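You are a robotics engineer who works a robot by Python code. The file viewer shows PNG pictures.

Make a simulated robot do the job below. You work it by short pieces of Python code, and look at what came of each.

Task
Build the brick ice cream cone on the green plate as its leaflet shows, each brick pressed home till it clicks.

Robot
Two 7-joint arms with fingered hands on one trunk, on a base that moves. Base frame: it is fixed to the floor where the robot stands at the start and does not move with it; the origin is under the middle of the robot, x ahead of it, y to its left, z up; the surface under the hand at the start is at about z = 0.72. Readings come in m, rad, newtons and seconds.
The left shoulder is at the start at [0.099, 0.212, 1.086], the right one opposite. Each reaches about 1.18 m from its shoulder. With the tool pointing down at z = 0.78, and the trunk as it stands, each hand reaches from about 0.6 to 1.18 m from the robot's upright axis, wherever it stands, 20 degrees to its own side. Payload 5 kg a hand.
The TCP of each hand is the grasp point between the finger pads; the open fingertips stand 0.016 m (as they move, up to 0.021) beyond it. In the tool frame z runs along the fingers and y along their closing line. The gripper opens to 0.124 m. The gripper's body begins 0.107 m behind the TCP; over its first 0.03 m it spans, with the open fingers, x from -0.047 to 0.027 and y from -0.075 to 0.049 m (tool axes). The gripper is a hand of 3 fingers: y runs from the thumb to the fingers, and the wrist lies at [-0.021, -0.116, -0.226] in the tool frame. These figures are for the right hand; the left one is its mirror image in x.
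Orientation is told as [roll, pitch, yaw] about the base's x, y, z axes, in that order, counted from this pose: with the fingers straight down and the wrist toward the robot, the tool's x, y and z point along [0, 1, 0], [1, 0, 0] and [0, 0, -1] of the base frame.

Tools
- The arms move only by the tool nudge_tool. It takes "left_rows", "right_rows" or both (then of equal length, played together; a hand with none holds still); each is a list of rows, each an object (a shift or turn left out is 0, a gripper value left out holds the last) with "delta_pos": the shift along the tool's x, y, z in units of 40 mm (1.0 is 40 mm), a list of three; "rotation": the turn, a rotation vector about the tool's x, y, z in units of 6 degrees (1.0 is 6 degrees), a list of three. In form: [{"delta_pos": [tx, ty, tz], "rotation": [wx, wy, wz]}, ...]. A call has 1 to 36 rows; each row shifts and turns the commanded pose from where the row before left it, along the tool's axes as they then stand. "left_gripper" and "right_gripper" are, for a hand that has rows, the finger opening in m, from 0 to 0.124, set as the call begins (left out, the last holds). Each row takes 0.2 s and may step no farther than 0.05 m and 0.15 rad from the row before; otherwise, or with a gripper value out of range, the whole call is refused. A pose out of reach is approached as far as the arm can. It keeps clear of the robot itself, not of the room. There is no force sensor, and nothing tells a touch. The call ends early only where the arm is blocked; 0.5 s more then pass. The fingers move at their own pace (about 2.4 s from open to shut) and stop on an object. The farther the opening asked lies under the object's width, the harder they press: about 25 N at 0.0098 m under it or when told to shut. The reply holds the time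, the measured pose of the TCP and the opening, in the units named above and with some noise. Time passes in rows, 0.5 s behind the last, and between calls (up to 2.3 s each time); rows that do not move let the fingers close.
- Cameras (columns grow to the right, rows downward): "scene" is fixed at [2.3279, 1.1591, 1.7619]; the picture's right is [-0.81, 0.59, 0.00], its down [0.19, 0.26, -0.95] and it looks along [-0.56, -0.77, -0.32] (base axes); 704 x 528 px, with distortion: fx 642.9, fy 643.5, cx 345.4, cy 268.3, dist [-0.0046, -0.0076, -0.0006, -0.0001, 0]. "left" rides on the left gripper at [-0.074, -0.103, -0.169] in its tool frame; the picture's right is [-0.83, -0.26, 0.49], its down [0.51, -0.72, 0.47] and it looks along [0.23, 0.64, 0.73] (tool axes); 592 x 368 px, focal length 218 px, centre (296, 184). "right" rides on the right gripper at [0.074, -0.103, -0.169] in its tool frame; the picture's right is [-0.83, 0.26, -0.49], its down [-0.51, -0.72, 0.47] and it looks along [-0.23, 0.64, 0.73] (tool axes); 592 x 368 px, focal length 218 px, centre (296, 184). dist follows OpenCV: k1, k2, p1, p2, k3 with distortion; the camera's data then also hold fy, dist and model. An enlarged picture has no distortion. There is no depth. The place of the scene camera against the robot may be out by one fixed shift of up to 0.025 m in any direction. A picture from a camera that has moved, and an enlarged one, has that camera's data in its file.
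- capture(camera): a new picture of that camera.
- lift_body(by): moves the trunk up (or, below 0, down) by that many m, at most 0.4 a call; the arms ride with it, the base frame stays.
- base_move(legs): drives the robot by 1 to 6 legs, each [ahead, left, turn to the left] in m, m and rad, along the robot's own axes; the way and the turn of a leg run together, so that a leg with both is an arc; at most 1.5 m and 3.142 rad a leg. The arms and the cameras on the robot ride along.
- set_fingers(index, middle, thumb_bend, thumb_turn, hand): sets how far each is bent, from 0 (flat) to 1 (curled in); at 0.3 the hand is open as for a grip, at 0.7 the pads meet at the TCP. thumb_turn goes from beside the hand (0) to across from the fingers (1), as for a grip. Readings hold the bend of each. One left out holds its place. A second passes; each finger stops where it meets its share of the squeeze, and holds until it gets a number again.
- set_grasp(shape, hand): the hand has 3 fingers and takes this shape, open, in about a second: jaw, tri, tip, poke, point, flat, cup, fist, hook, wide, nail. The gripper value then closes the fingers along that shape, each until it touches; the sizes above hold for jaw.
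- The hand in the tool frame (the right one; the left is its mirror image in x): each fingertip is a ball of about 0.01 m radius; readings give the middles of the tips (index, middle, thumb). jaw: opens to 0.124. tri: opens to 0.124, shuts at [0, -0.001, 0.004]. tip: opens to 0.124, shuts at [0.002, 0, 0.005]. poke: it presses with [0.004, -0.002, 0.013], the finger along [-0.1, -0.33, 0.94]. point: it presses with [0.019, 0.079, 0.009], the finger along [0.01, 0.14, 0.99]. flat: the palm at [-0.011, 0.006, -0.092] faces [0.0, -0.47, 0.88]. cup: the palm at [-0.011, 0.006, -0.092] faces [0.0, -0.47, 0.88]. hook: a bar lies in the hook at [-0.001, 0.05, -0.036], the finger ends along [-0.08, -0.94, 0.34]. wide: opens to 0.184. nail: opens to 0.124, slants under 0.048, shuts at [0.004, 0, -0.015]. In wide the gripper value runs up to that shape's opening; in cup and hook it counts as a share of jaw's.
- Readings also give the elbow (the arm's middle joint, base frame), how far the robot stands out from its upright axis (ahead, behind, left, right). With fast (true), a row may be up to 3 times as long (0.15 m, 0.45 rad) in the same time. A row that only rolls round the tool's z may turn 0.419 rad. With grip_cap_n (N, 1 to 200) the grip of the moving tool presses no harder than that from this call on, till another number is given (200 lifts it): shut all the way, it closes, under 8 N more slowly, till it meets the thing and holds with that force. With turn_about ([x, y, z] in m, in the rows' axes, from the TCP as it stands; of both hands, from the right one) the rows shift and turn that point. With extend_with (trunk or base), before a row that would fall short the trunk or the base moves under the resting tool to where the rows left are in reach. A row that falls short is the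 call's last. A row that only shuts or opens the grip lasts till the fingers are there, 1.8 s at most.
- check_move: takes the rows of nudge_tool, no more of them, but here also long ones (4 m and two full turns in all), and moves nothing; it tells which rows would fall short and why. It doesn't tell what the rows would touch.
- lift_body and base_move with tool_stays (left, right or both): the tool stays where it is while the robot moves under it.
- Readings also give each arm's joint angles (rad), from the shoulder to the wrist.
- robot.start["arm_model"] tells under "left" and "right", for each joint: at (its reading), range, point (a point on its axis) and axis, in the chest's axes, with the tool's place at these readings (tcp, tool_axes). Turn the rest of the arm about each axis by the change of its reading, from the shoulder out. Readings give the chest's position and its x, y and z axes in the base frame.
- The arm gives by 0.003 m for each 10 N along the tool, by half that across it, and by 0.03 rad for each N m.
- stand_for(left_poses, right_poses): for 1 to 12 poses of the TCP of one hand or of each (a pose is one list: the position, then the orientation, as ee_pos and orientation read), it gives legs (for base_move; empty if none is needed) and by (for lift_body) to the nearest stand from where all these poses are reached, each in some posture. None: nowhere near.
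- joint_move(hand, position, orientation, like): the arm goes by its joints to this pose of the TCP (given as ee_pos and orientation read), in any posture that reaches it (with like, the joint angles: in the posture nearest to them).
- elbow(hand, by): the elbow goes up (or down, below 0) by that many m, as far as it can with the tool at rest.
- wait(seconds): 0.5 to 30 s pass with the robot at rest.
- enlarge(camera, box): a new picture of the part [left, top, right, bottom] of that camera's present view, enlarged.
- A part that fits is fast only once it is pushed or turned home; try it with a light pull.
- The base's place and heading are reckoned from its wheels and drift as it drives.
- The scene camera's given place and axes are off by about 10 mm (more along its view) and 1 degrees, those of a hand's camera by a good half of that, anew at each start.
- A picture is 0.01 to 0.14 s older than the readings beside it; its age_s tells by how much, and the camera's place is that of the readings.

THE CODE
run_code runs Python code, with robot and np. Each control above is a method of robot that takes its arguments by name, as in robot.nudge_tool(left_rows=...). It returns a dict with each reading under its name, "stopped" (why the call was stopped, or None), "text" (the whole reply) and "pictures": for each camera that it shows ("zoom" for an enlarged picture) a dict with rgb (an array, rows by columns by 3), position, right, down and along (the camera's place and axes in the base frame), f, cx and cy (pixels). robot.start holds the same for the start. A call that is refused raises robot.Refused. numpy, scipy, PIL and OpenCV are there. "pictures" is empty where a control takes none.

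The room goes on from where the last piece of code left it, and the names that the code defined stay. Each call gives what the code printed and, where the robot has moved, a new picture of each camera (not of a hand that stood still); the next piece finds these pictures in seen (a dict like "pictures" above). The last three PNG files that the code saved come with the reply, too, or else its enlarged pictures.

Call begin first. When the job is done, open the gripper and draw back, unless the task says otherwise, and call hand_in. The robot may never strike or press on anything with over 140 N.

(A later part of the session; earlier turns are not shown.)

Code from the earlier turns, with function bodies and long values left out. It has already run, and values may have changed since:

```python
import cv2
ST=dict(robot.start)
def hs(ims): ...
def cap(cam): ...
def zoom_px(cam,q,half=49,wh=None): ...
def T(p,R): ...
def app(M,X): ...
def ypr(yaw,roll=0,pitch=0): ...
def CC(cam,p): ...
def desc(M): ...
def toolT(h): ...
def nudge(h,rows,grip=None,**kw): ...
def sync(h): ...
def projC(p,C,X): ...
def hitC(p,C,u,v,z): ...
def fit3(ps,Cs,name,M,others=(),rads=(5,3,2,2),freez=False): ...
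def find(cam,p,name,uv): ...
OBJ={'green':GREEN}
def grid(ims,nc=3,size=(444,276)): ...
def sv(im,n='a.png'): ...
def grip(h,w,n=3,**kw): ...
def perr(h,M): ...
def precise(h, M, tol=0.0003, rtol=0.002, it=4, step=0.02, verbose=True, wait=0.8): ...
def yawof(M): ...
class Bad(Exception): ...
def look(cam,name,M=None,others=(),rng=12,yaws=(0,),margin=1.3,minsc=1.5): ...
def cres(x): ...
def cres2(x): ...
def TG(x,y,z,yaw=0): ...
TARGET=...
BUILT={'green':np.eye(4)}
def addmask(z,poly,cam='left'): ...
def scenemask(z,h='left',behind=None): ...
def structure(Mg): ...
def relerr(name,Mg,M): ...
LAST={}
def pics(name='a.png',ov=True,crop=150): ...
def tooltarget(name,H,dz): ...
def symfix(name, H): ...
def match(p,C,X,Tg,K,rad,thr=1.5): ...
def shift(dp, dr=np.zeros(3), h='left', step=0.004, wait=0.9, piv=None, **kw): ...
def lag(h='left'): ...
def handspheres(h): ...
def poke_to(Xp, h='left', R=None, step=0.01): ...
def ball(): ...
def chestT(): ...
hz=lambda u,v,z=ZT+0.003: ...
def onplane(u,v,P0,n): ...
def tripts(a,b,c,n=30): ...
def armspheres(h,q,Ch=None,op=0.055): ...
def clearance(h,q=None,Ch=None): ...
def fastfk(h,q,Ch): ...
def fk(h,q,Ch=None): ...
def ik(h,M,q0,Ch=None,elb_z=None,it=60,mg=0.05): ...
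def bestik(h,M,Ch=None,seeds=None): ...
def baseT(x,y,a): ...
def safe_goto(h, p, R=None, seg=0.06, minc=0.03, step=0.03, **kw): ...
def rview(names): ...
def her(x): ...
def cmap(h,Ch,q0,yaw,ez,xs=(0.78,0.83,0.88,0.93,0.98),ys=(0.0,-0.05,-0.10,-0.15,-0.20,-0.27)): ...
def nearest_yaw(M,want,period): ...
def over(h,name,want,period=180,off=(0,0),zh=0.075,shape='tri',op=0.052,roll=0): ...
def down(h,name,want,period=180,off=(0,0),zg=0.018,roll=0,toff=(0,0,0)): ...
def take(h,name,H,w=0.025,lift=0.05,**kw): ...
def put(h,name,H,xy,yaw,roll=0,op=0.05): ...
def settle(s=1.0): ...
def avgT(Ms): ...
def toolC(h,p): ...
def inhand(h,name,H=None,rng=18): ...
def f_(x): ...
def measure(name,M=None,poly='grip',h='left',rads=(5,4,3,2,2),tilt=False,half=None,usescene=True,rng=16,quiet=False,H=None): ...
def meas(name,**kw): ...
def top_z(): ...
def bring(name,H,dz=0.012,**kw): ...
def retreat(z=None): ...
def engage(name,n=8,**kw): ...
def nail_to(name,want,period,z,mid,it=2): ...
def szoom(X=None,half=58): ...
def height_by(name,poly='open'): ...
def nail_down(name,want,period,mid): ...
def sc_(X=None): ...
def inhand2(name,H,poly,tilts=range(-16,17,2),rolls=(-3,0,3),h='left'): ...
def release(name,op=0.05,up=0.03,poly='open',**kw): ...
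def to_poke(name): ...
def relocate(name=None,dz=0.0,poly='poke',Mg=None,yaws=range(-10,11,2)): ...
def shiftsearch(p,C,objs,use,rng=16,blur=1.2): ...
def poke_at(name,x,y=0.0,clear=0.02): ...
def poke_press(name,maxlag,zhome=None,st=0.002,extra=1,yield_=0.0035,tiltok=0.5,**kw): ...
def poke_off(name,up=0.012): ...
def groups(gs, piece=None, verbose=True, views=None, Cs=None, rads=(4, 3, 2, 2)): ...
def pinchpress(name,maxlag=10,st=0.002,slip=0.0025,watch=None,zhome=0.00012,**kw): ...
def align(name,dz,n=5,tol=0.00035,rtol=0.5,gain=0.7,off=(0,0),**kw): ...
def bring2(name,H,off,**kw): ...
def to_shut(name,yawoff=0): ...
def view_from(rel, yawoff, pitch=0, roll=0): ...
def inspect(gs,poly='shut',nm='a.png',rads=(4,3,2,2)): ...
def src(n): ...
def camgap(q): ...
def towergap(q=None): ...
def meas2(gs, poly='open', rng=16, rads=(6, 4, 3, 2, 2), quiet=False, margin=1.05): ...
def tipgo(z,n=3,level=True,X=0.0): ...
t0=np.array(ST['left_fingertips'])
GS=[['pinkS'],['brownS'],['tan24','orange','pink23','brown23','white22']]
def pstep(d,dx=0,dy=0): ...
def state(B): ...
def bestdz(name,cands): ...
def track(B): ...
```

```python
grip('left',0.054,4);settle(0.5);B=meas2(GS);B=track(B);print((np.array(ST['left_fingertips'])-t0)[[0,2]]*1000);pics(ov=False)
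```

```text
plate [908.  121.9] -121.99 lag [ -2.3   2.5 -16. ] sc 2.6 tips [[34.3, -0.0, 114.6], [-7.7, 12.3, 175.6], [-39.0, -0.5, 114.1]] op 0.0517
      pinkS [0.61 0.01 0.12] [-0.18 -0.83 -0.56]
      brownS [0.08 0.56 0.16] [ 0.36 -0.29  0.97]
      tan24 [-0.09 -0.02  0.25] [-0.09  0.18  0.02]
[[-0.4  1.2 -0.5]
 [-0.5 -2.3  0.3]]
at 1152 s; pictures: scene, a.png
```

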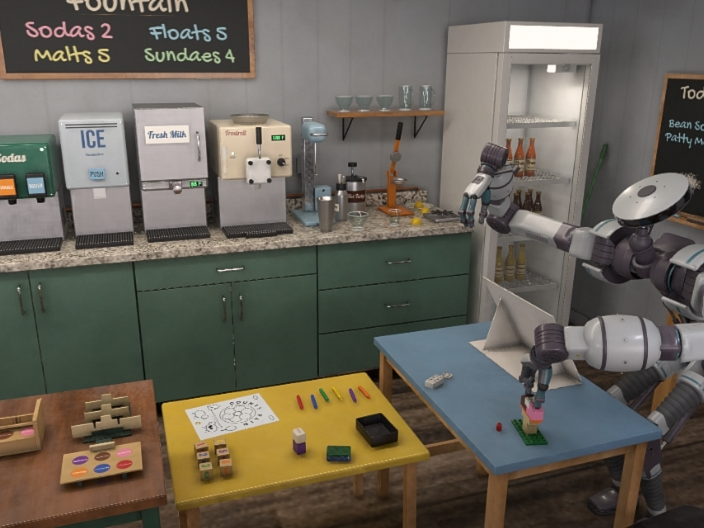

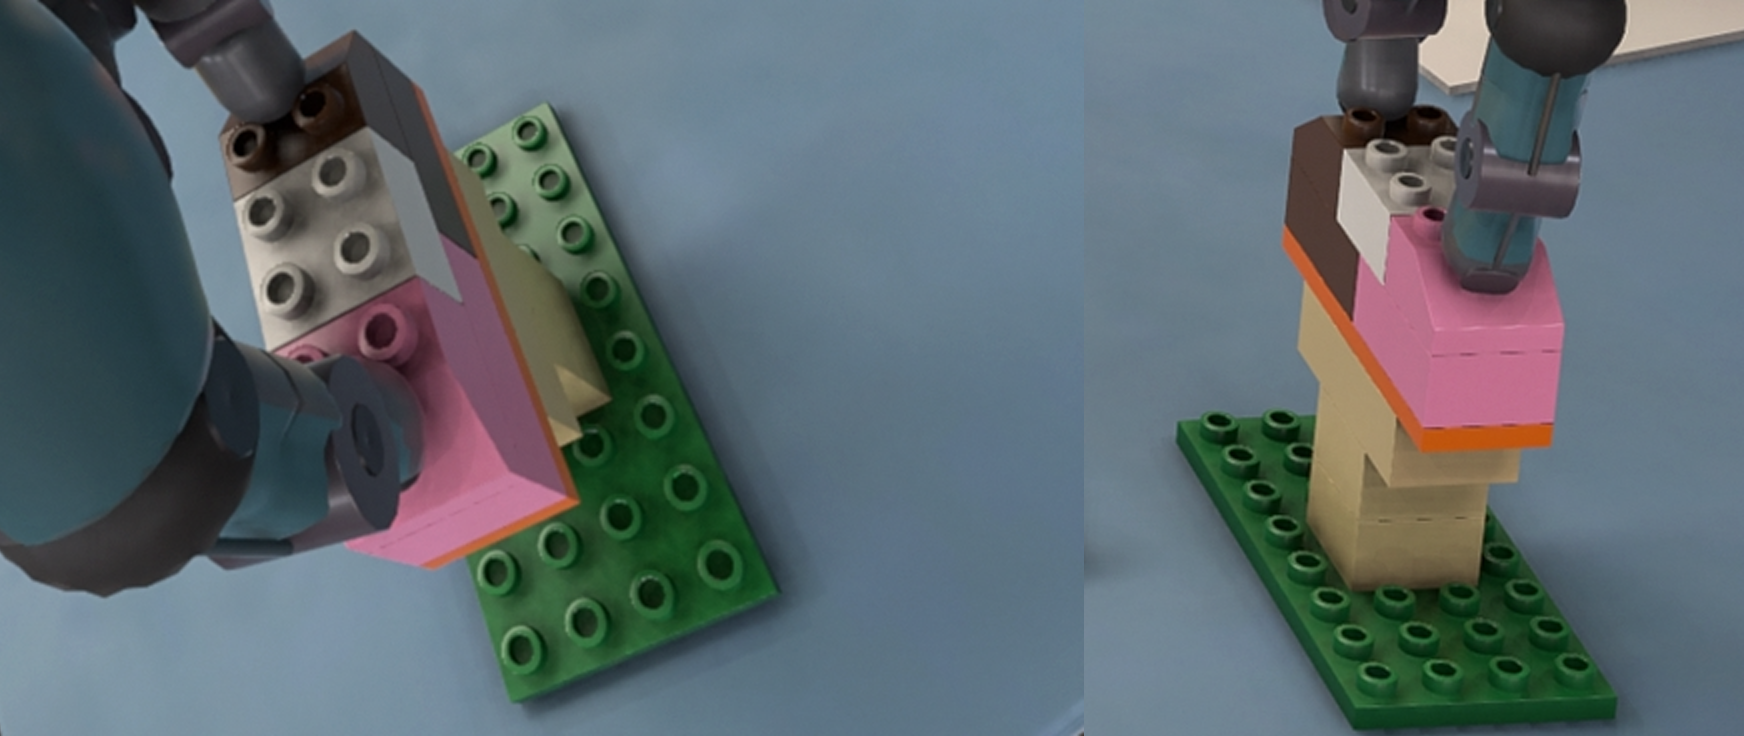

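```python
BUILT['pinkS']=TARGET['pinkS'];BUILT['brownS']=TARGET['brownS']
grip('left',0.058,4);settle(0.5);B=meas2(GS);print((np.array(ST['left_fingertips'])-t0)[[0,2]]*1000);pics('b.png',ov=False)
l=-lag()[2]/1000;shift([0,0,l+0.006],step=0.002,wait=0.5);shift([0,0,0.03],step=0.006,wait=0.6)
B=meas2(GS);pics(ov=False)
```

```text
plate [907.9 121.9] -121.99 lag [ -2.5   3.6 -11.8] sc 2.7 tips [[37.6, 1.5, 111.7], [-6.9, 12.2, 172.9], [-42.7, 0.5, 110.7]] op 0.0609
      pinkS [0.06 0.15 0.04] [ 0.28 -0.35  0.14]
      brownS [-0.11  0.6   0.14] [ 0.35 -0.2   1.06]
      tan24 [-0.12 -0.02  0.25] [-0.11  0.02  0.03]
[[ 1.3  4.3 -0.6]
 [ 0.5 -6.2  1.2]]
plate [906.6 121.5] -121.84 lag [-2.5  4.7  3.2] sc 2.6 tips [[36.4, 0.2, 144.8], [-8.4, 12.8, 204.9], [-43.2, -0.5, 142.3]] op 0.0577
      pinkS [-0.35  0.27  0.24] [0.18 1.23 0.28]
      brownS [0.49 0.23 0.11] [-0.22 -0.85  0.13]
      tan24 [-0.06 -0.03  0.31] [-0.19  0.14  0.01]
at 1159 s; pictures: scene, right, left, b.png, a.png
```

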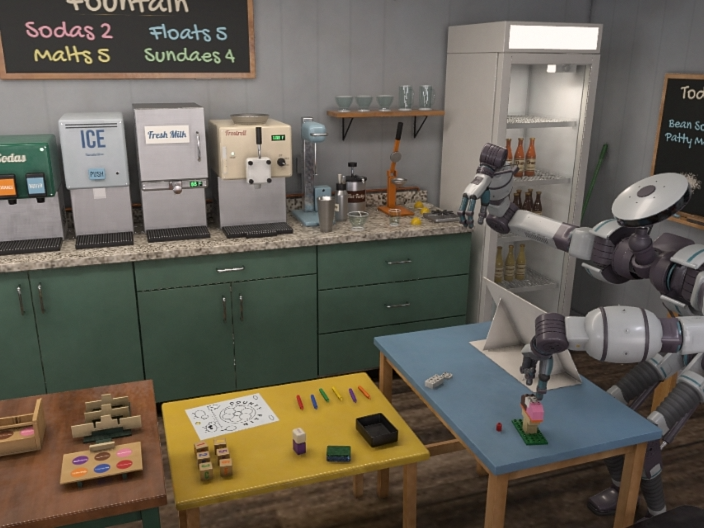

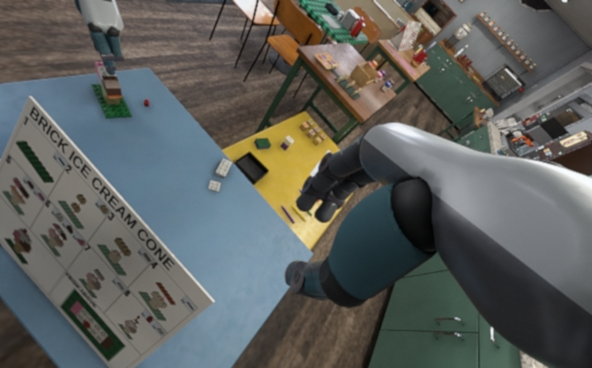

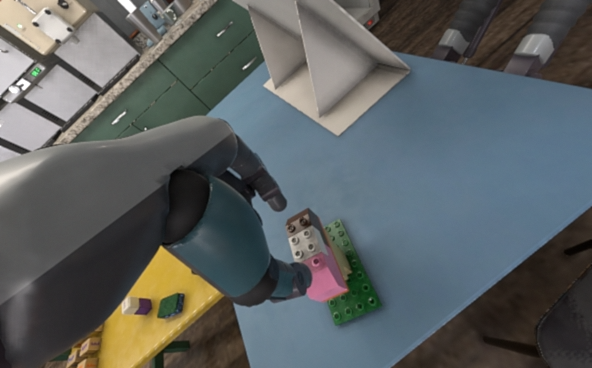

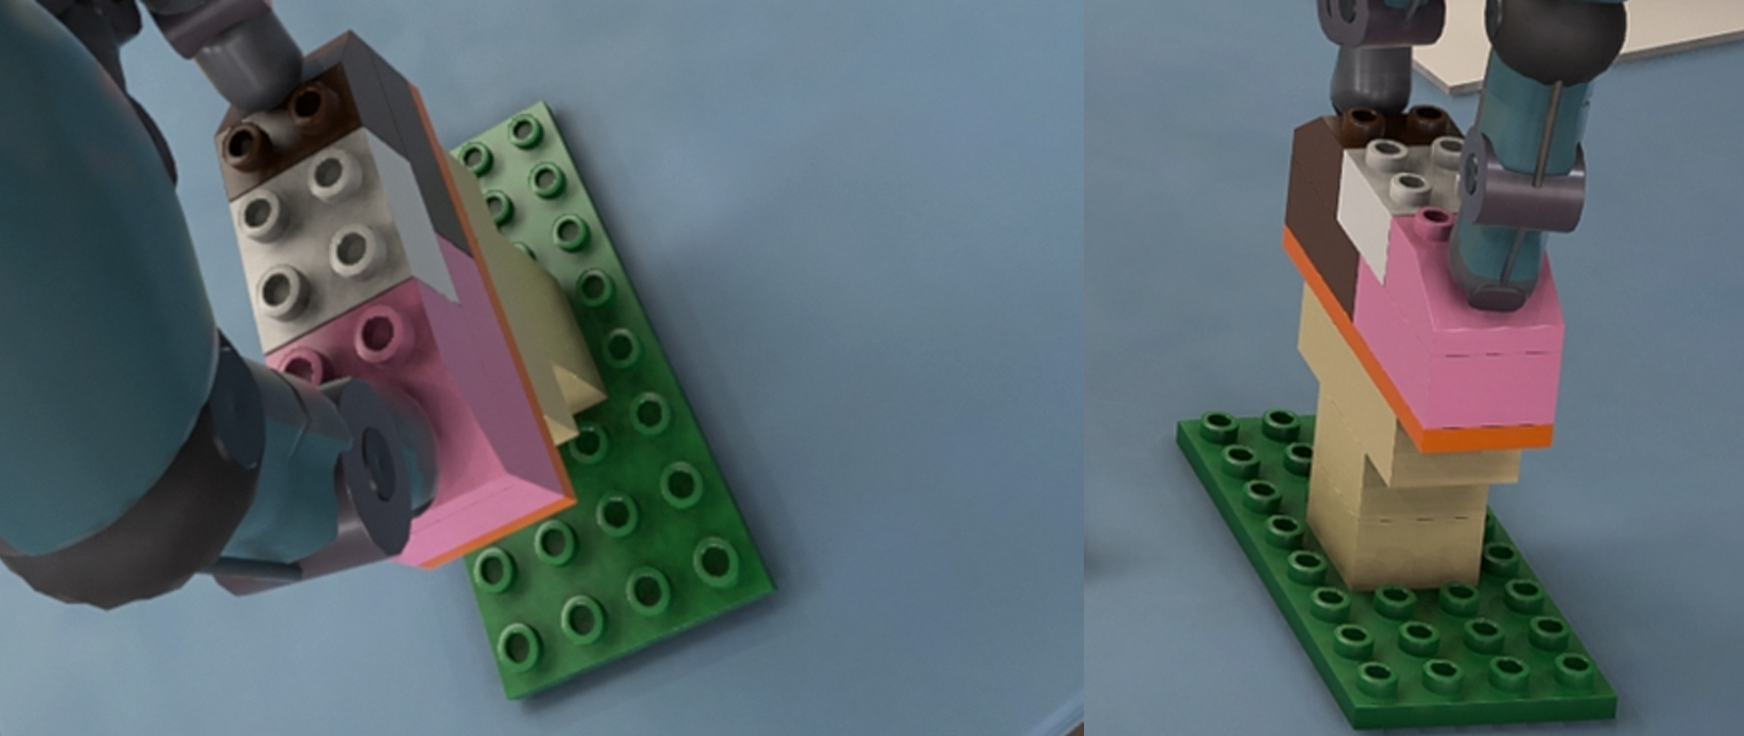

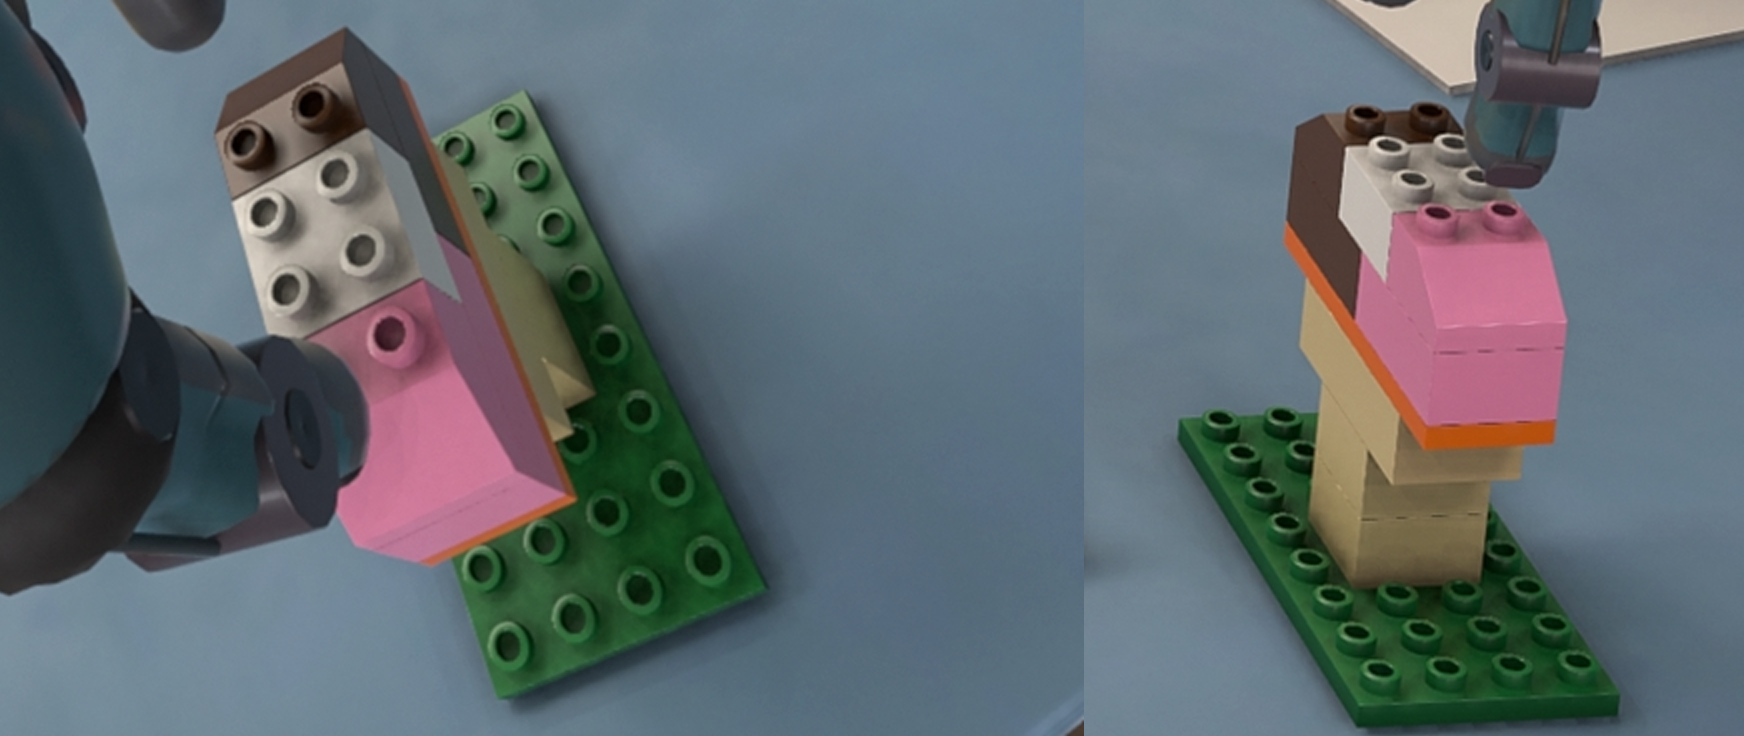

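```python
def seamshot(rel,cam='left',half=49):
    p=cap(cam);q=projC(p,CC(cam,p),app(OBJ['green'],np.array(rel,float)[None]))[0];return zoom_px(cam,q,half)['rgb']
a=seamshot([-0.04,-0.008,0.088]);b=seamshot([0.03,-0.016,0.088])
sv(hs([cv2.resize(a,None,fx=1.5,fy=1.5,interpolation=cv2.INTER_CUBIC),cv2.resize(b,None,fx=1.5,fy=1.5,interpolation=cv2.INTER_CUBIC)]),'a.png')
print(ST['left_elbow'],ST.get('chest_position'),[k for k in ST.keys()])
```

```text
[0.6693, 0.5188, 1.1189] None ['stopped', 'text', 'time', 'left_ee_pos', 'left_orientation', 'left_opening', 'left_shape', 'left_bend', 'left_fingertips', 'left_joint angles', 'left_elbow', 'right_ee_pos', 'right_orientation', 'right_opening', 'right_shape', 'right_bend', 'right_fingertips', 'right_joint angles', 'right_elbow', 'trunk travel left (down, up)', 'robot x, y, heading', 'stands out', 'chest position', 'chest axes', 'pictures', 'arm_model', "right joints allow a turn about the tool's z of", "left joints allow a turn about the tool's z of"]
at 1159 s; pictures: a.png
```

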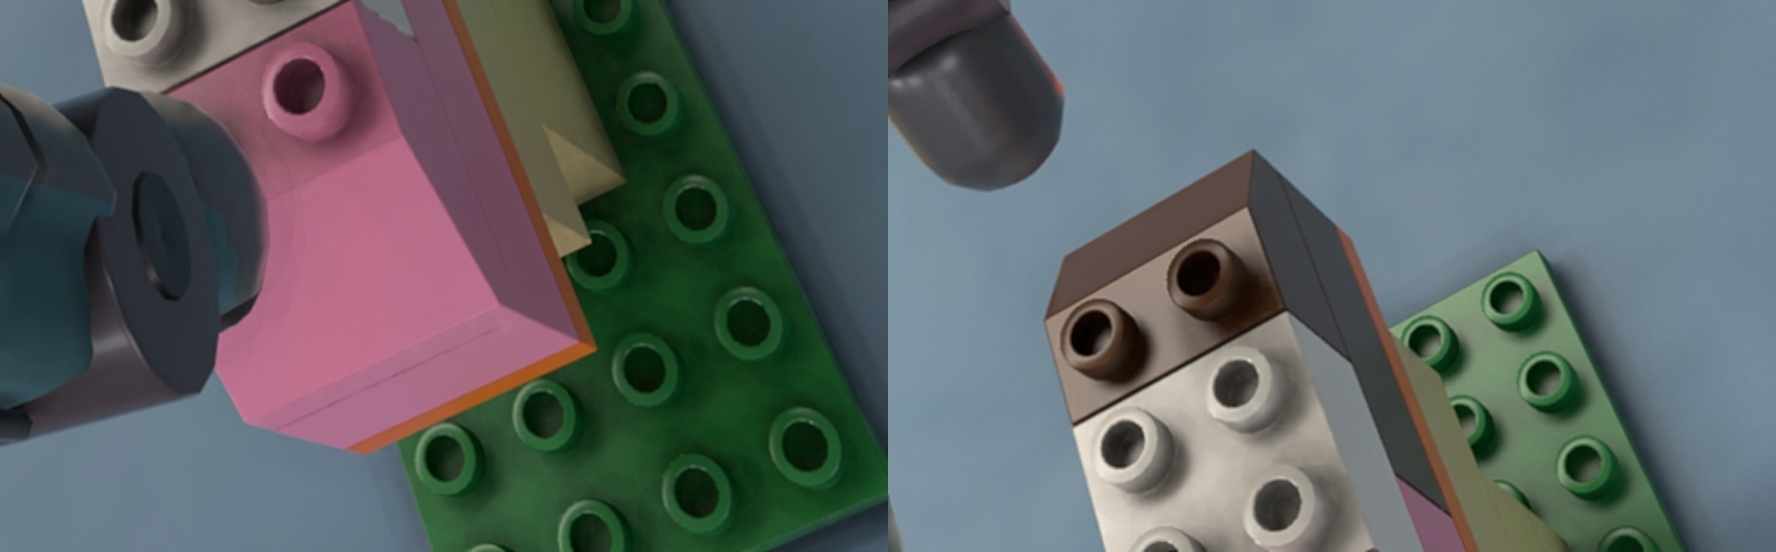

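```python
retreat(0.90)
q0=np.array(ST['left_joint angles'])
for ez in(0.95,1.02,1.1):
    q,e=ik('left',T([0.922,-0.256,0.738],ypr(-79)),q0,elb_z=ez,mg=0.02);print(ez,round(e,4),q.round(2),fk('left',q)[0][3].round(2),camgap(q),towergap(q),clearance('left',q))
safe_goto('left',[0.915,0.0,0.90],ypr(-79))
safe_goto('left',[0.922,-0.256,0.90],ypr(-79));print(towergap(),camgap(np.array(ST['left_joint angles'])))
```

```text
0.95 0.0 [ 1.88  0.33 -1.31  1.28  1.38 -1.   -0.23] [0.72 0.26 0.95] (np.float64(0.111), np.float64(0.015)) ('fore', np.float64(0.069)) {'upper': 0.188, 'fore': 0.111, 'wrist': 0.222, 'hand': 0.237, 'palm': 0.267, 'cam': 0.192, 'fing': 0.277, 'thumb': 0.248}
1.02 0.0 [ 2.06  0.35 -1.61  1.28  1.59 -0.82 -0.21] [0.74 0.26 1.02] (np.float64(0.111), np.float64(0.002)) ('fore', np.float64(0.101)) {'upper': 0.199, 'fore': 0.118, 'wrist': 0.222, 'hand': 0.237, 'palm': 0.267, 'cam': 0.192, 'fing': 0.277, 'thumb': 0.248}
1.1 0.0 [ 2.26  0.31 -1.95  1.28  1.9  -0.61 -0.27] [0.74 0.24 1.1 ] (np.float64(0.112), np.float64(0.0)) ('fore', np.float64(0.137)) {'upper': 0.205, 'fore': 0.123, 'wrist': 0.222, 'hand': 0.237, 'palm': 0.267, 'cam': 0.192, 'fing': 0.277, 'thumb': 0.248}
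left at [ 0.9108 -0.0007  0.8965] min clearance 0.172 elbow [0.6732, 0.49, 1.1713] q [ 2.48  0.84 -1.88  1.7   1.97 -0.84 -0.39]
left at [ 0.918  -0.2583  0.8959] min clearance 0.176 elbow [0.7314, 0.2599, 1.1803] q [ 2.44  0.34 -1.86  1.33  1.97 -0.78 -0.22]
('fore', np.float64(0.257)) (np.float64(0.111), np.float64(0.003))
at 1166 s; pictures: scene, left
```

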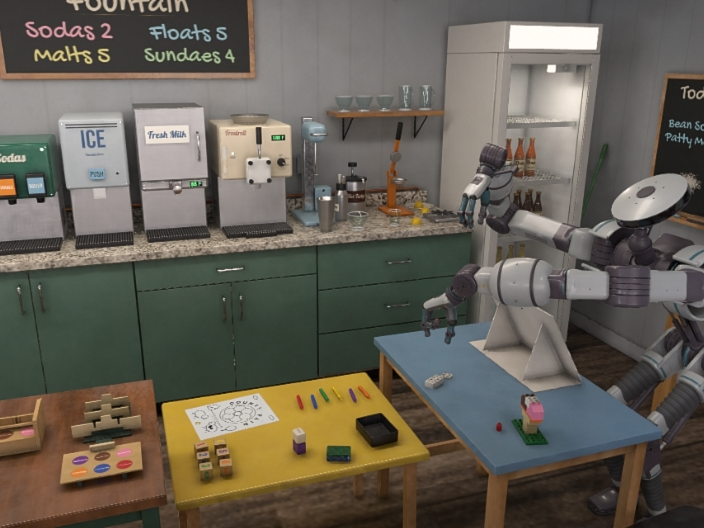

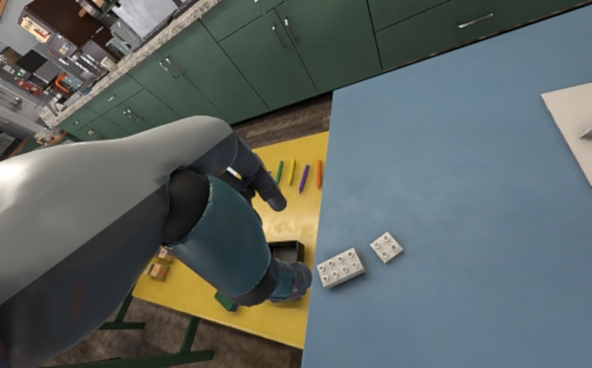

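```python
im=over('left','white24',-79,180,zh=0.08,shape='tri');print(towergap())
H,ims=down('left','white24',-79,180,zg=0.0175,toff=(-0.0003,0.001,0));print(towergap(),ST['left_elbow'])
H,ims2=take('left','white24',H,w=0.023,lift=0.05)
sv(grid(ims+ims2,2),'a.png')
```

```text
left at [ 0.9189 -0.2578  0.7965] min clearance 0.138 elbow [0.742, 0.2537, 1.129] q [ 2.33  0.33 -1.92  1.32  1.91 -0.67 -0.25]
white24 [ 921.99 -259.39  720.3 ] [   0.      0.   -169.59] 2.86 355 0.27 0.89 | z-free [ 922.  -259.4  720.2] 0.26
('fore', np.float64(0.181))
white24 [ 921.61 -259.95  720.3 ] [   0.      0.   -169.56] 3.14 362 0.33 0.9 | z-free [ 921.7 -260.   720.1] 0.29
white24 [ 922.21 -258.62  720.3 ] [   0.      0.   -169.64] 2.55 316 0.31 0.87 | z-free [ 922.1 -258.5  720.6] 0.31
   in tool [-0.35 -0.02 17.2 ] [-179.89   -0.11 -179.94] {'upper': 0.2, 'fore': 0.122, 'wrist': 0.225, 'hand': 0.24, 'palm': 0.268, 'cam': 0.194, 'fing': 0.278, 'thumb': 0.249}
('fore', np.float64(0.133)) [0.7462, 0.2423, 1.0914]
inhand white24 [-0.44  1.11 17.1 ] [ 0.24  0.53 -0.36] sc 3.05 213 0.31 0.92
inhand white24 [-0.37  1.17 17.24] [0.06 0.01 0.01] sc 3.22 222 0.32 0.91
   opening 0.0282 world [ 923.51 -257.59  769.26] [  -0.3     0.53 -169.29]
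at 1182 s; pictures: scene, left, a.png
```

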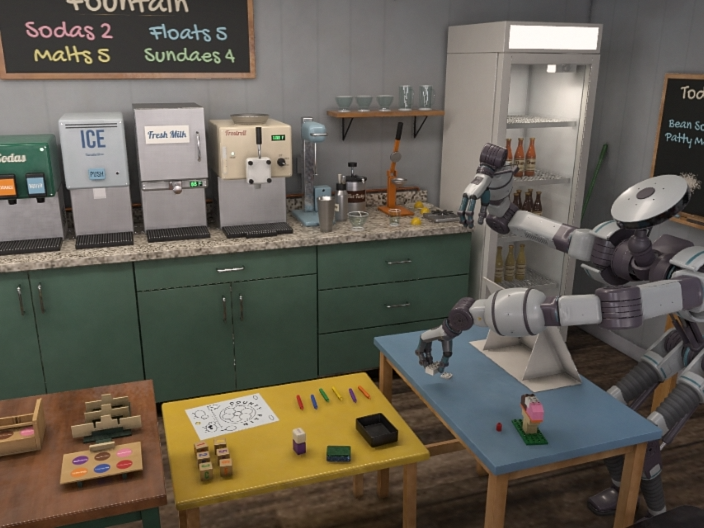

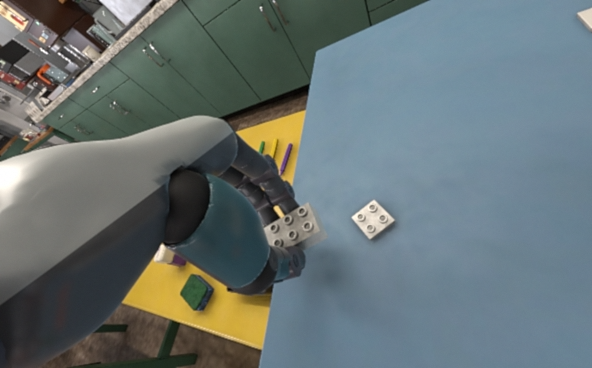

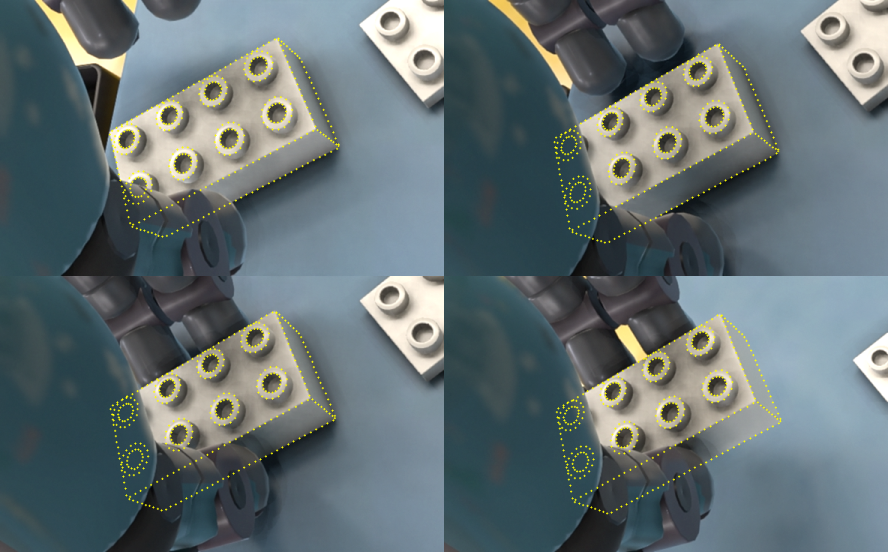

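```python
print(desc(TARGET['white24']))
dp,dr=bring('white24',H);print(ST['left_elbow'])
print(align('white24',0.0065,tol=0.0005));pics()
```

```text
[  0.     0.   108.26] [0. 0. 0.]
left at [ 0.9228 -0.2572  0.8769] min clearance 0.171 elbow [0.7366, 0.2574, 1.1651] q [ 2.41  0.34 -1.86  1.32  1.96 -0.78 -0.25]
left at [0.9026 0.1223 0.8782] min clearance 0.113 elbow [0.6066, 0.5916, 1.1645] q [ 2.61  1.09 -2.02  2.01  1.26 -0.89  0.78]
white24 err [ 0.93 -0.39 23.59] deg [ 0.08 -0.23 -0.49] | H [-0.4  0.8 17.5] | plate [906.4 121.2] -121.79  | lag [-2.9  1.3  2.1] | sc 3.1 3.7 Hs:1178/0.27 Hp:230/0.24 Ss:1737/0.39 Sp:298/0.38
white24 err [-0.25  0.02 11.67] deg [ 0.88 -0.3  -0.25] | H [-0.6  1.  17.4] | plate [906.6 121.4] -121.81  | lag [-2.5  2.7  3.9] | sc 3.2 3.7 Hs:1106/0.26 Hp:226/0.23 Ss:1580/0.37 Sp:290/0.40
[0.6104, 0.5854, 1.1579]
white24 err [ 0.54 -0.41  6.26] deg [ 0.39 -0.3  -0.26] | H [-0.6  1.  17.4] | plate [906.6 121.4] -121.81  | lag [-3.6  2.8  4.8] | sc 3.1 3.8 Hs:1079/0.27 Hp:229/0.25 Ss:1506/0.37 Sp:290/0.39
white24 err [-0.8   0.35  6.22] deg [-0.11  0.36  0.29] | H [-0.6  1.  17.4] | plate [906.6 121.5] -121.82  | lag [-2.2  2.   3.8] | sc 3.2 3.8 Hs:1096/0.24 Hp:228/0.26 Ss:1498/0.37 Sp:282/0.43
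white24 err [ 0.34 -0.26  6.57] deg [-0.89  0.81  0.08] | H [-0.7  0.9 17.4] | plate [906.6 121.4] -121.81  | lag [-2.7  2.6  4.5] | sc 3.2 3.8 Hs:1090/0.25 Hp:234/0.26 Ss:1516/0.38 Sp:301/0.39
white24 err [-0.35 -0.45  6.6 ] deg [-0.17  0.29  0.07] | H [-0.7  0.9 17.4] | plate [906.6 121.4] -121.81  | lag [-1.7  2.4  3.8] | sc 3.0 3.9 Hs:1074/0.26 Hp:234/0.28 Ss:1512/0.37 Sp:298/0.39
True
at 1197 s; pictures: scene, left, a.png
```

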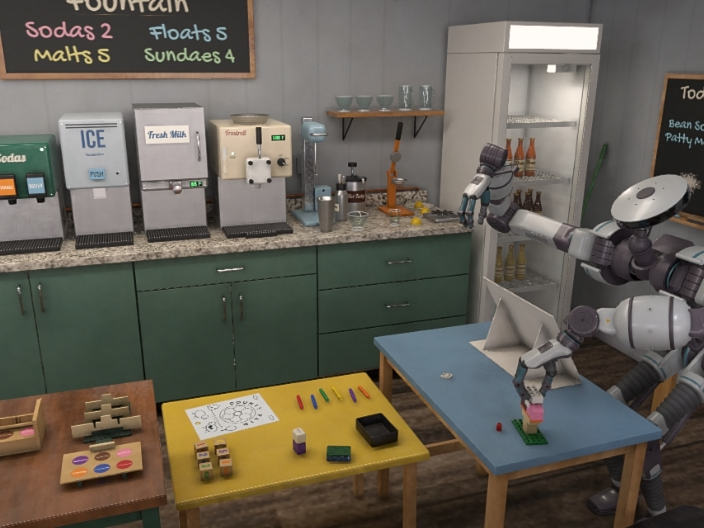

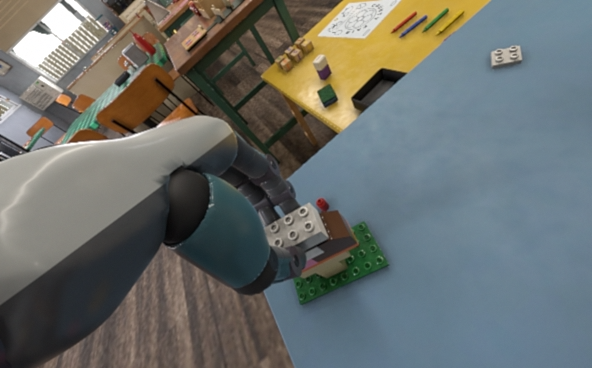

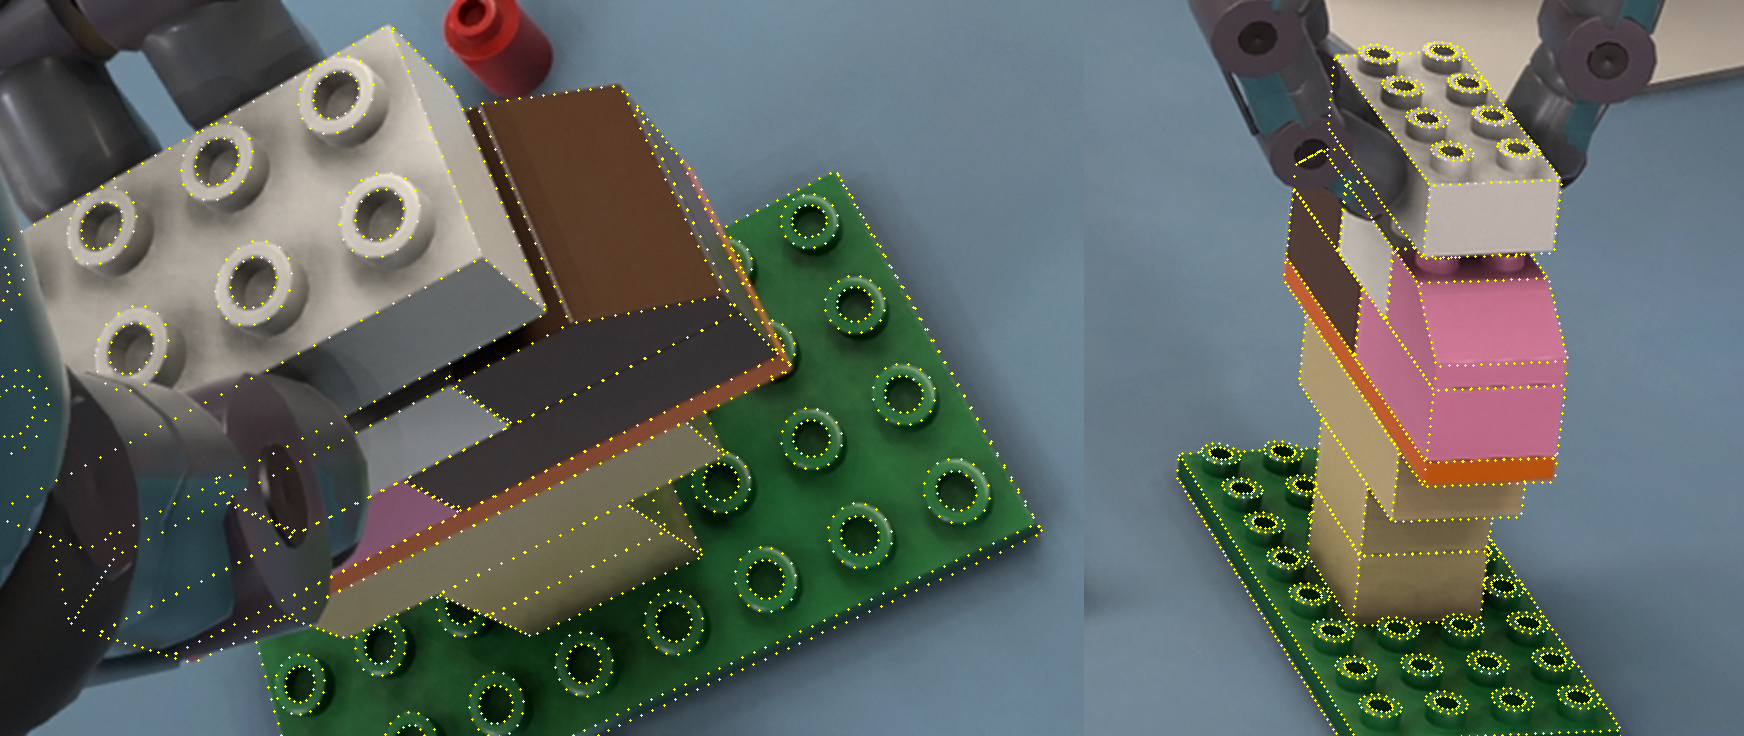

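```python
LAST['lag0']=lag()[2]
ok=engage('white24');print(ok)
if ok: print(pinchpress('white24',maxlag=12,watch=['tan24','orange','pink23','brown23','white22','pinkS','brownS']))
pics(ov=False)
```

```text
white24 err [-0.36 -0.5   5.58] deg [-0.13  0.28  0.07] | H [-0.7  0.9 17.4] | plate [906.6 121.5] -121.82  | lag [-2.8  3.2  3.6] | sc 3.2 3.9 Hs:1057/0.28 Hp:234/0.25 Ss:1505/0.37 Sp:296/0.40
white24 err [0.14 0.15 3.56] deg [-0.11  0.48  0.03] | H [-0.7  0.9 17.4] | plate [906.4 121.3] -121.79  | lag [-1.8  3.1  2.9] | sc 3.0 3.9 Hs:1063/0.26 Hp:233/0.22 Ss:1492/0.37 Sp:301/0.40
True
white24 err [0.18 0.18 3.26] deg [-0.12  0.24  0.05] | H [-0.6  0.9 17.2] | plate [906.4 121.3] -121.79  | lag [-2.7  3.8  2.5] | sc 3.1 3.8 Hs:1065/0.27 Hp:231/0.24 Ss:1488/0.37 Sp:298/0.40
        group tan24 [0.05 0.04 0.51] [-0.18 -0.03  0.03]
white24 err [0.16 0.19 3.15] deg [-0.16 -0.02  0.02] | H [-0.5  0.8 17. ] | plate [906.4 121.3] -121.79  | lag [-2.9  3.6  0.8] | sc 3.2 3.8 Hs:1065/0.25 Hp:225/0.24 Ss:1475/0.37 Sp:299/0.38
        group tan24 [0.05 0.02 0.51] [-0.2  -0.04  0.01]
white24 err [0.17 0.18 2.72] deg [0.19 0.26 0.01] | H [-0.4  1.  16.4] | plate [906.8 120.8] -121.95  | lag [-3.1  1.6 -1.3] | sc 3.0 3.7 Hs:1059/0.28 Hp:225/0.22 Ss:1478/0.36 Sp:297/0.38
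        group tan24 [0.06 0.04 0.49] [-0.19 -0.03  0.01]
white24 err [0.29 0.15 2.65] deg [0.14 0.24 0.  ] | H [-0.4  0.9 16.2] | plate [906.8 120.8] -121.95  | lag [-3.2  1.7 -3. ] | sc 3.0 3.9 Hs:1056/0.30 Hp:223/0.22 Ss:1473/0.35 Sp:286/0.38
        group tan24 [0.02 0.06 0.51] [-0.21 -0.04  0.02]
white24 err [0.28 0.14 2.63] deg [-0.07  0.26  0.03] | H [-0.3  1.2 15.6] | plate [906.8 120.8] -121.95  | lag [-3.8  1.8 -4.8] | sc 3.1 3.8 Hs:1065/0.28 Hp:219/0.19 Ss:1480/0.37 Sp:279/0.39
        group tan24 [0.04 0.05 0.5 ] [-0.19 -0.    0.02]
white24 err [0.36 0.16 2.56] deg [-0.13  0.37  0.02] | H [-0.4  0.7 15.2] | plate [906.8 120.8] -121.95  | lag [-3.7  1.2 -6.3] | sc 3.2 3.9 Hs:1060/0.31 Hp:220/0.20 Ss:1471/0.35 Sp:273/0.38
        group tan24 [0.06 0.06 0.49] [-0.24 -0.   -0.01]
white24 err [0.39 0.16 2.47] deg [-0.2   0.25  0.  ] | H [-0.5  0.7 13.8] | plate [906.8 120.8] -121.95  | lag [-2.8  2.2 -5.4] | sc 3.1 3.7 Hs:1050/0.32 Hp:210/0.19 Ss:1484/0.35 Sp:276/0.37
        group tan24 [0.05 0.06 0.47] [-0.24 -0.01  0.  ]
False
at 1208 s; pictures: scene, left, a.png
```

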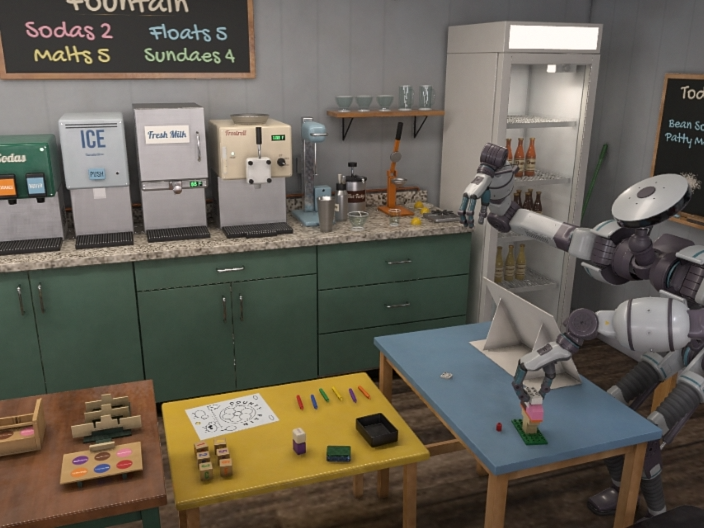

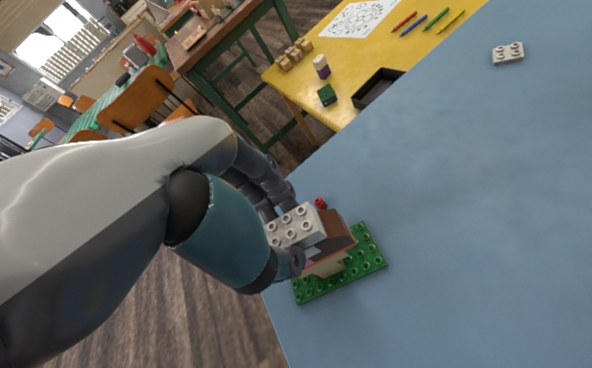

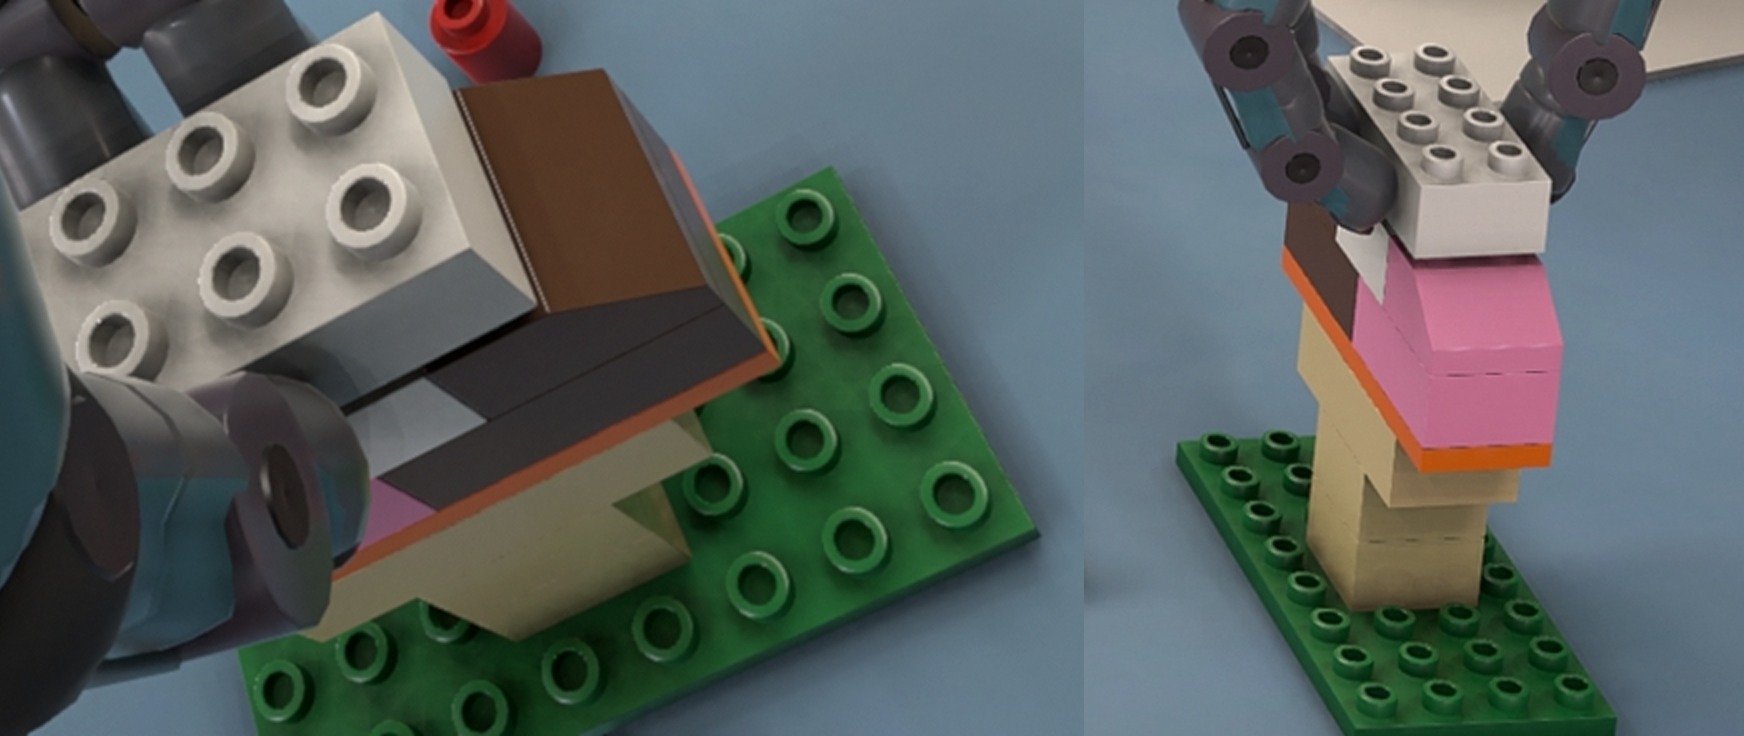

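```python
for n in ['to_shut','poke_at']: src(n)
release('white24');to_shut('white24');poke_at('white24',0,0.0005,clear=0.0175);pics(ov=False)
```

```text
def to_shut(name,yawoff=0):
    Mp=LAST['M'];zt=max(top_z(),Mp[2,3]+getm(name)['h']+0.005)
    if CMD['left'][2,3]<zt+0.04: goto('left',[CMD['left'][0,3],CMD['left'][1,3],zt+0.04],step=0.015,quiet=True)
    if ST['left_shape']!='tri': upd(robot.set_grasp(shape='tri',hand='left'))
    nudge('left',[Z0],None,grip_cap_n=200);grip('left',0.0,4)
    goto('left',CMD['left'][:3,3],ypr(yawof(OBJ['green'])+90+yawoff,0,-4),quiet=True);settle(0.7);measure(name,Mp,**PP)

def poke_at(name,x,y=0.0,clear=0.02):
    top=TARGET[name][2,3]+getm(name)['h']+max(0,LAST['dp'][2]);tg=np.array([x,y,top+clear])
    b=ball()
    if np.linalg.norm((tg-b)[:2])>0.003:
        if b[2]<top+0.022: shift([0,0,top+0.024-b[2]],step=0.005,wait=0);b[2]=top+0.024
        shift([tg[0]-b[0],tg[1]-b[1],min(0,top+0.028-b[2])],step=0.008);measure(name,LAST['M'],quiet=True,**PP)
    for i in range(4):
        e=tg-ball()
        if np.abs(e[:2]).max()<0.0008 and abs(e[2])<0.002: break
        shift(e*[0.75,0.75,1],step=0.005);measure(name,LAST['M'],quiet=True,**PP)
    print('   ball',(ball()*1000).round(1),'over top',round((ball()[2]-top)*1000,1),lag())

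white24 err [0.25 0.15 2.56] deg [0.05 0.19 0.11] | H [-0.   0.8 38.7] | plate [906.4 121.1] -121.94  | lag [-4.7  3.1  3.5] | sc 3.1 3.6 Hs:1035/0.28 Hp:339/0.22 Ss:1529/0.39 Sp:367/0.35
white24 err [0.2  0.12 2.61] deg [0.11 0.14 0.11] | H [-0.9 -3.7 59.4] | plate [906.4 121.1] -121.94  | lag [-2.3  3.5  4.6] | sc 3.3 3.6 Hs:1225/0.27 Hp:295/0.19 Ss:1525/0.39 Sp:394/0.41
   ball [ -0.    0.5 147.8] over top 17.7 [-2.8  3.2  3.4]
at 1224 s; pictures: scene, left, a.png
```

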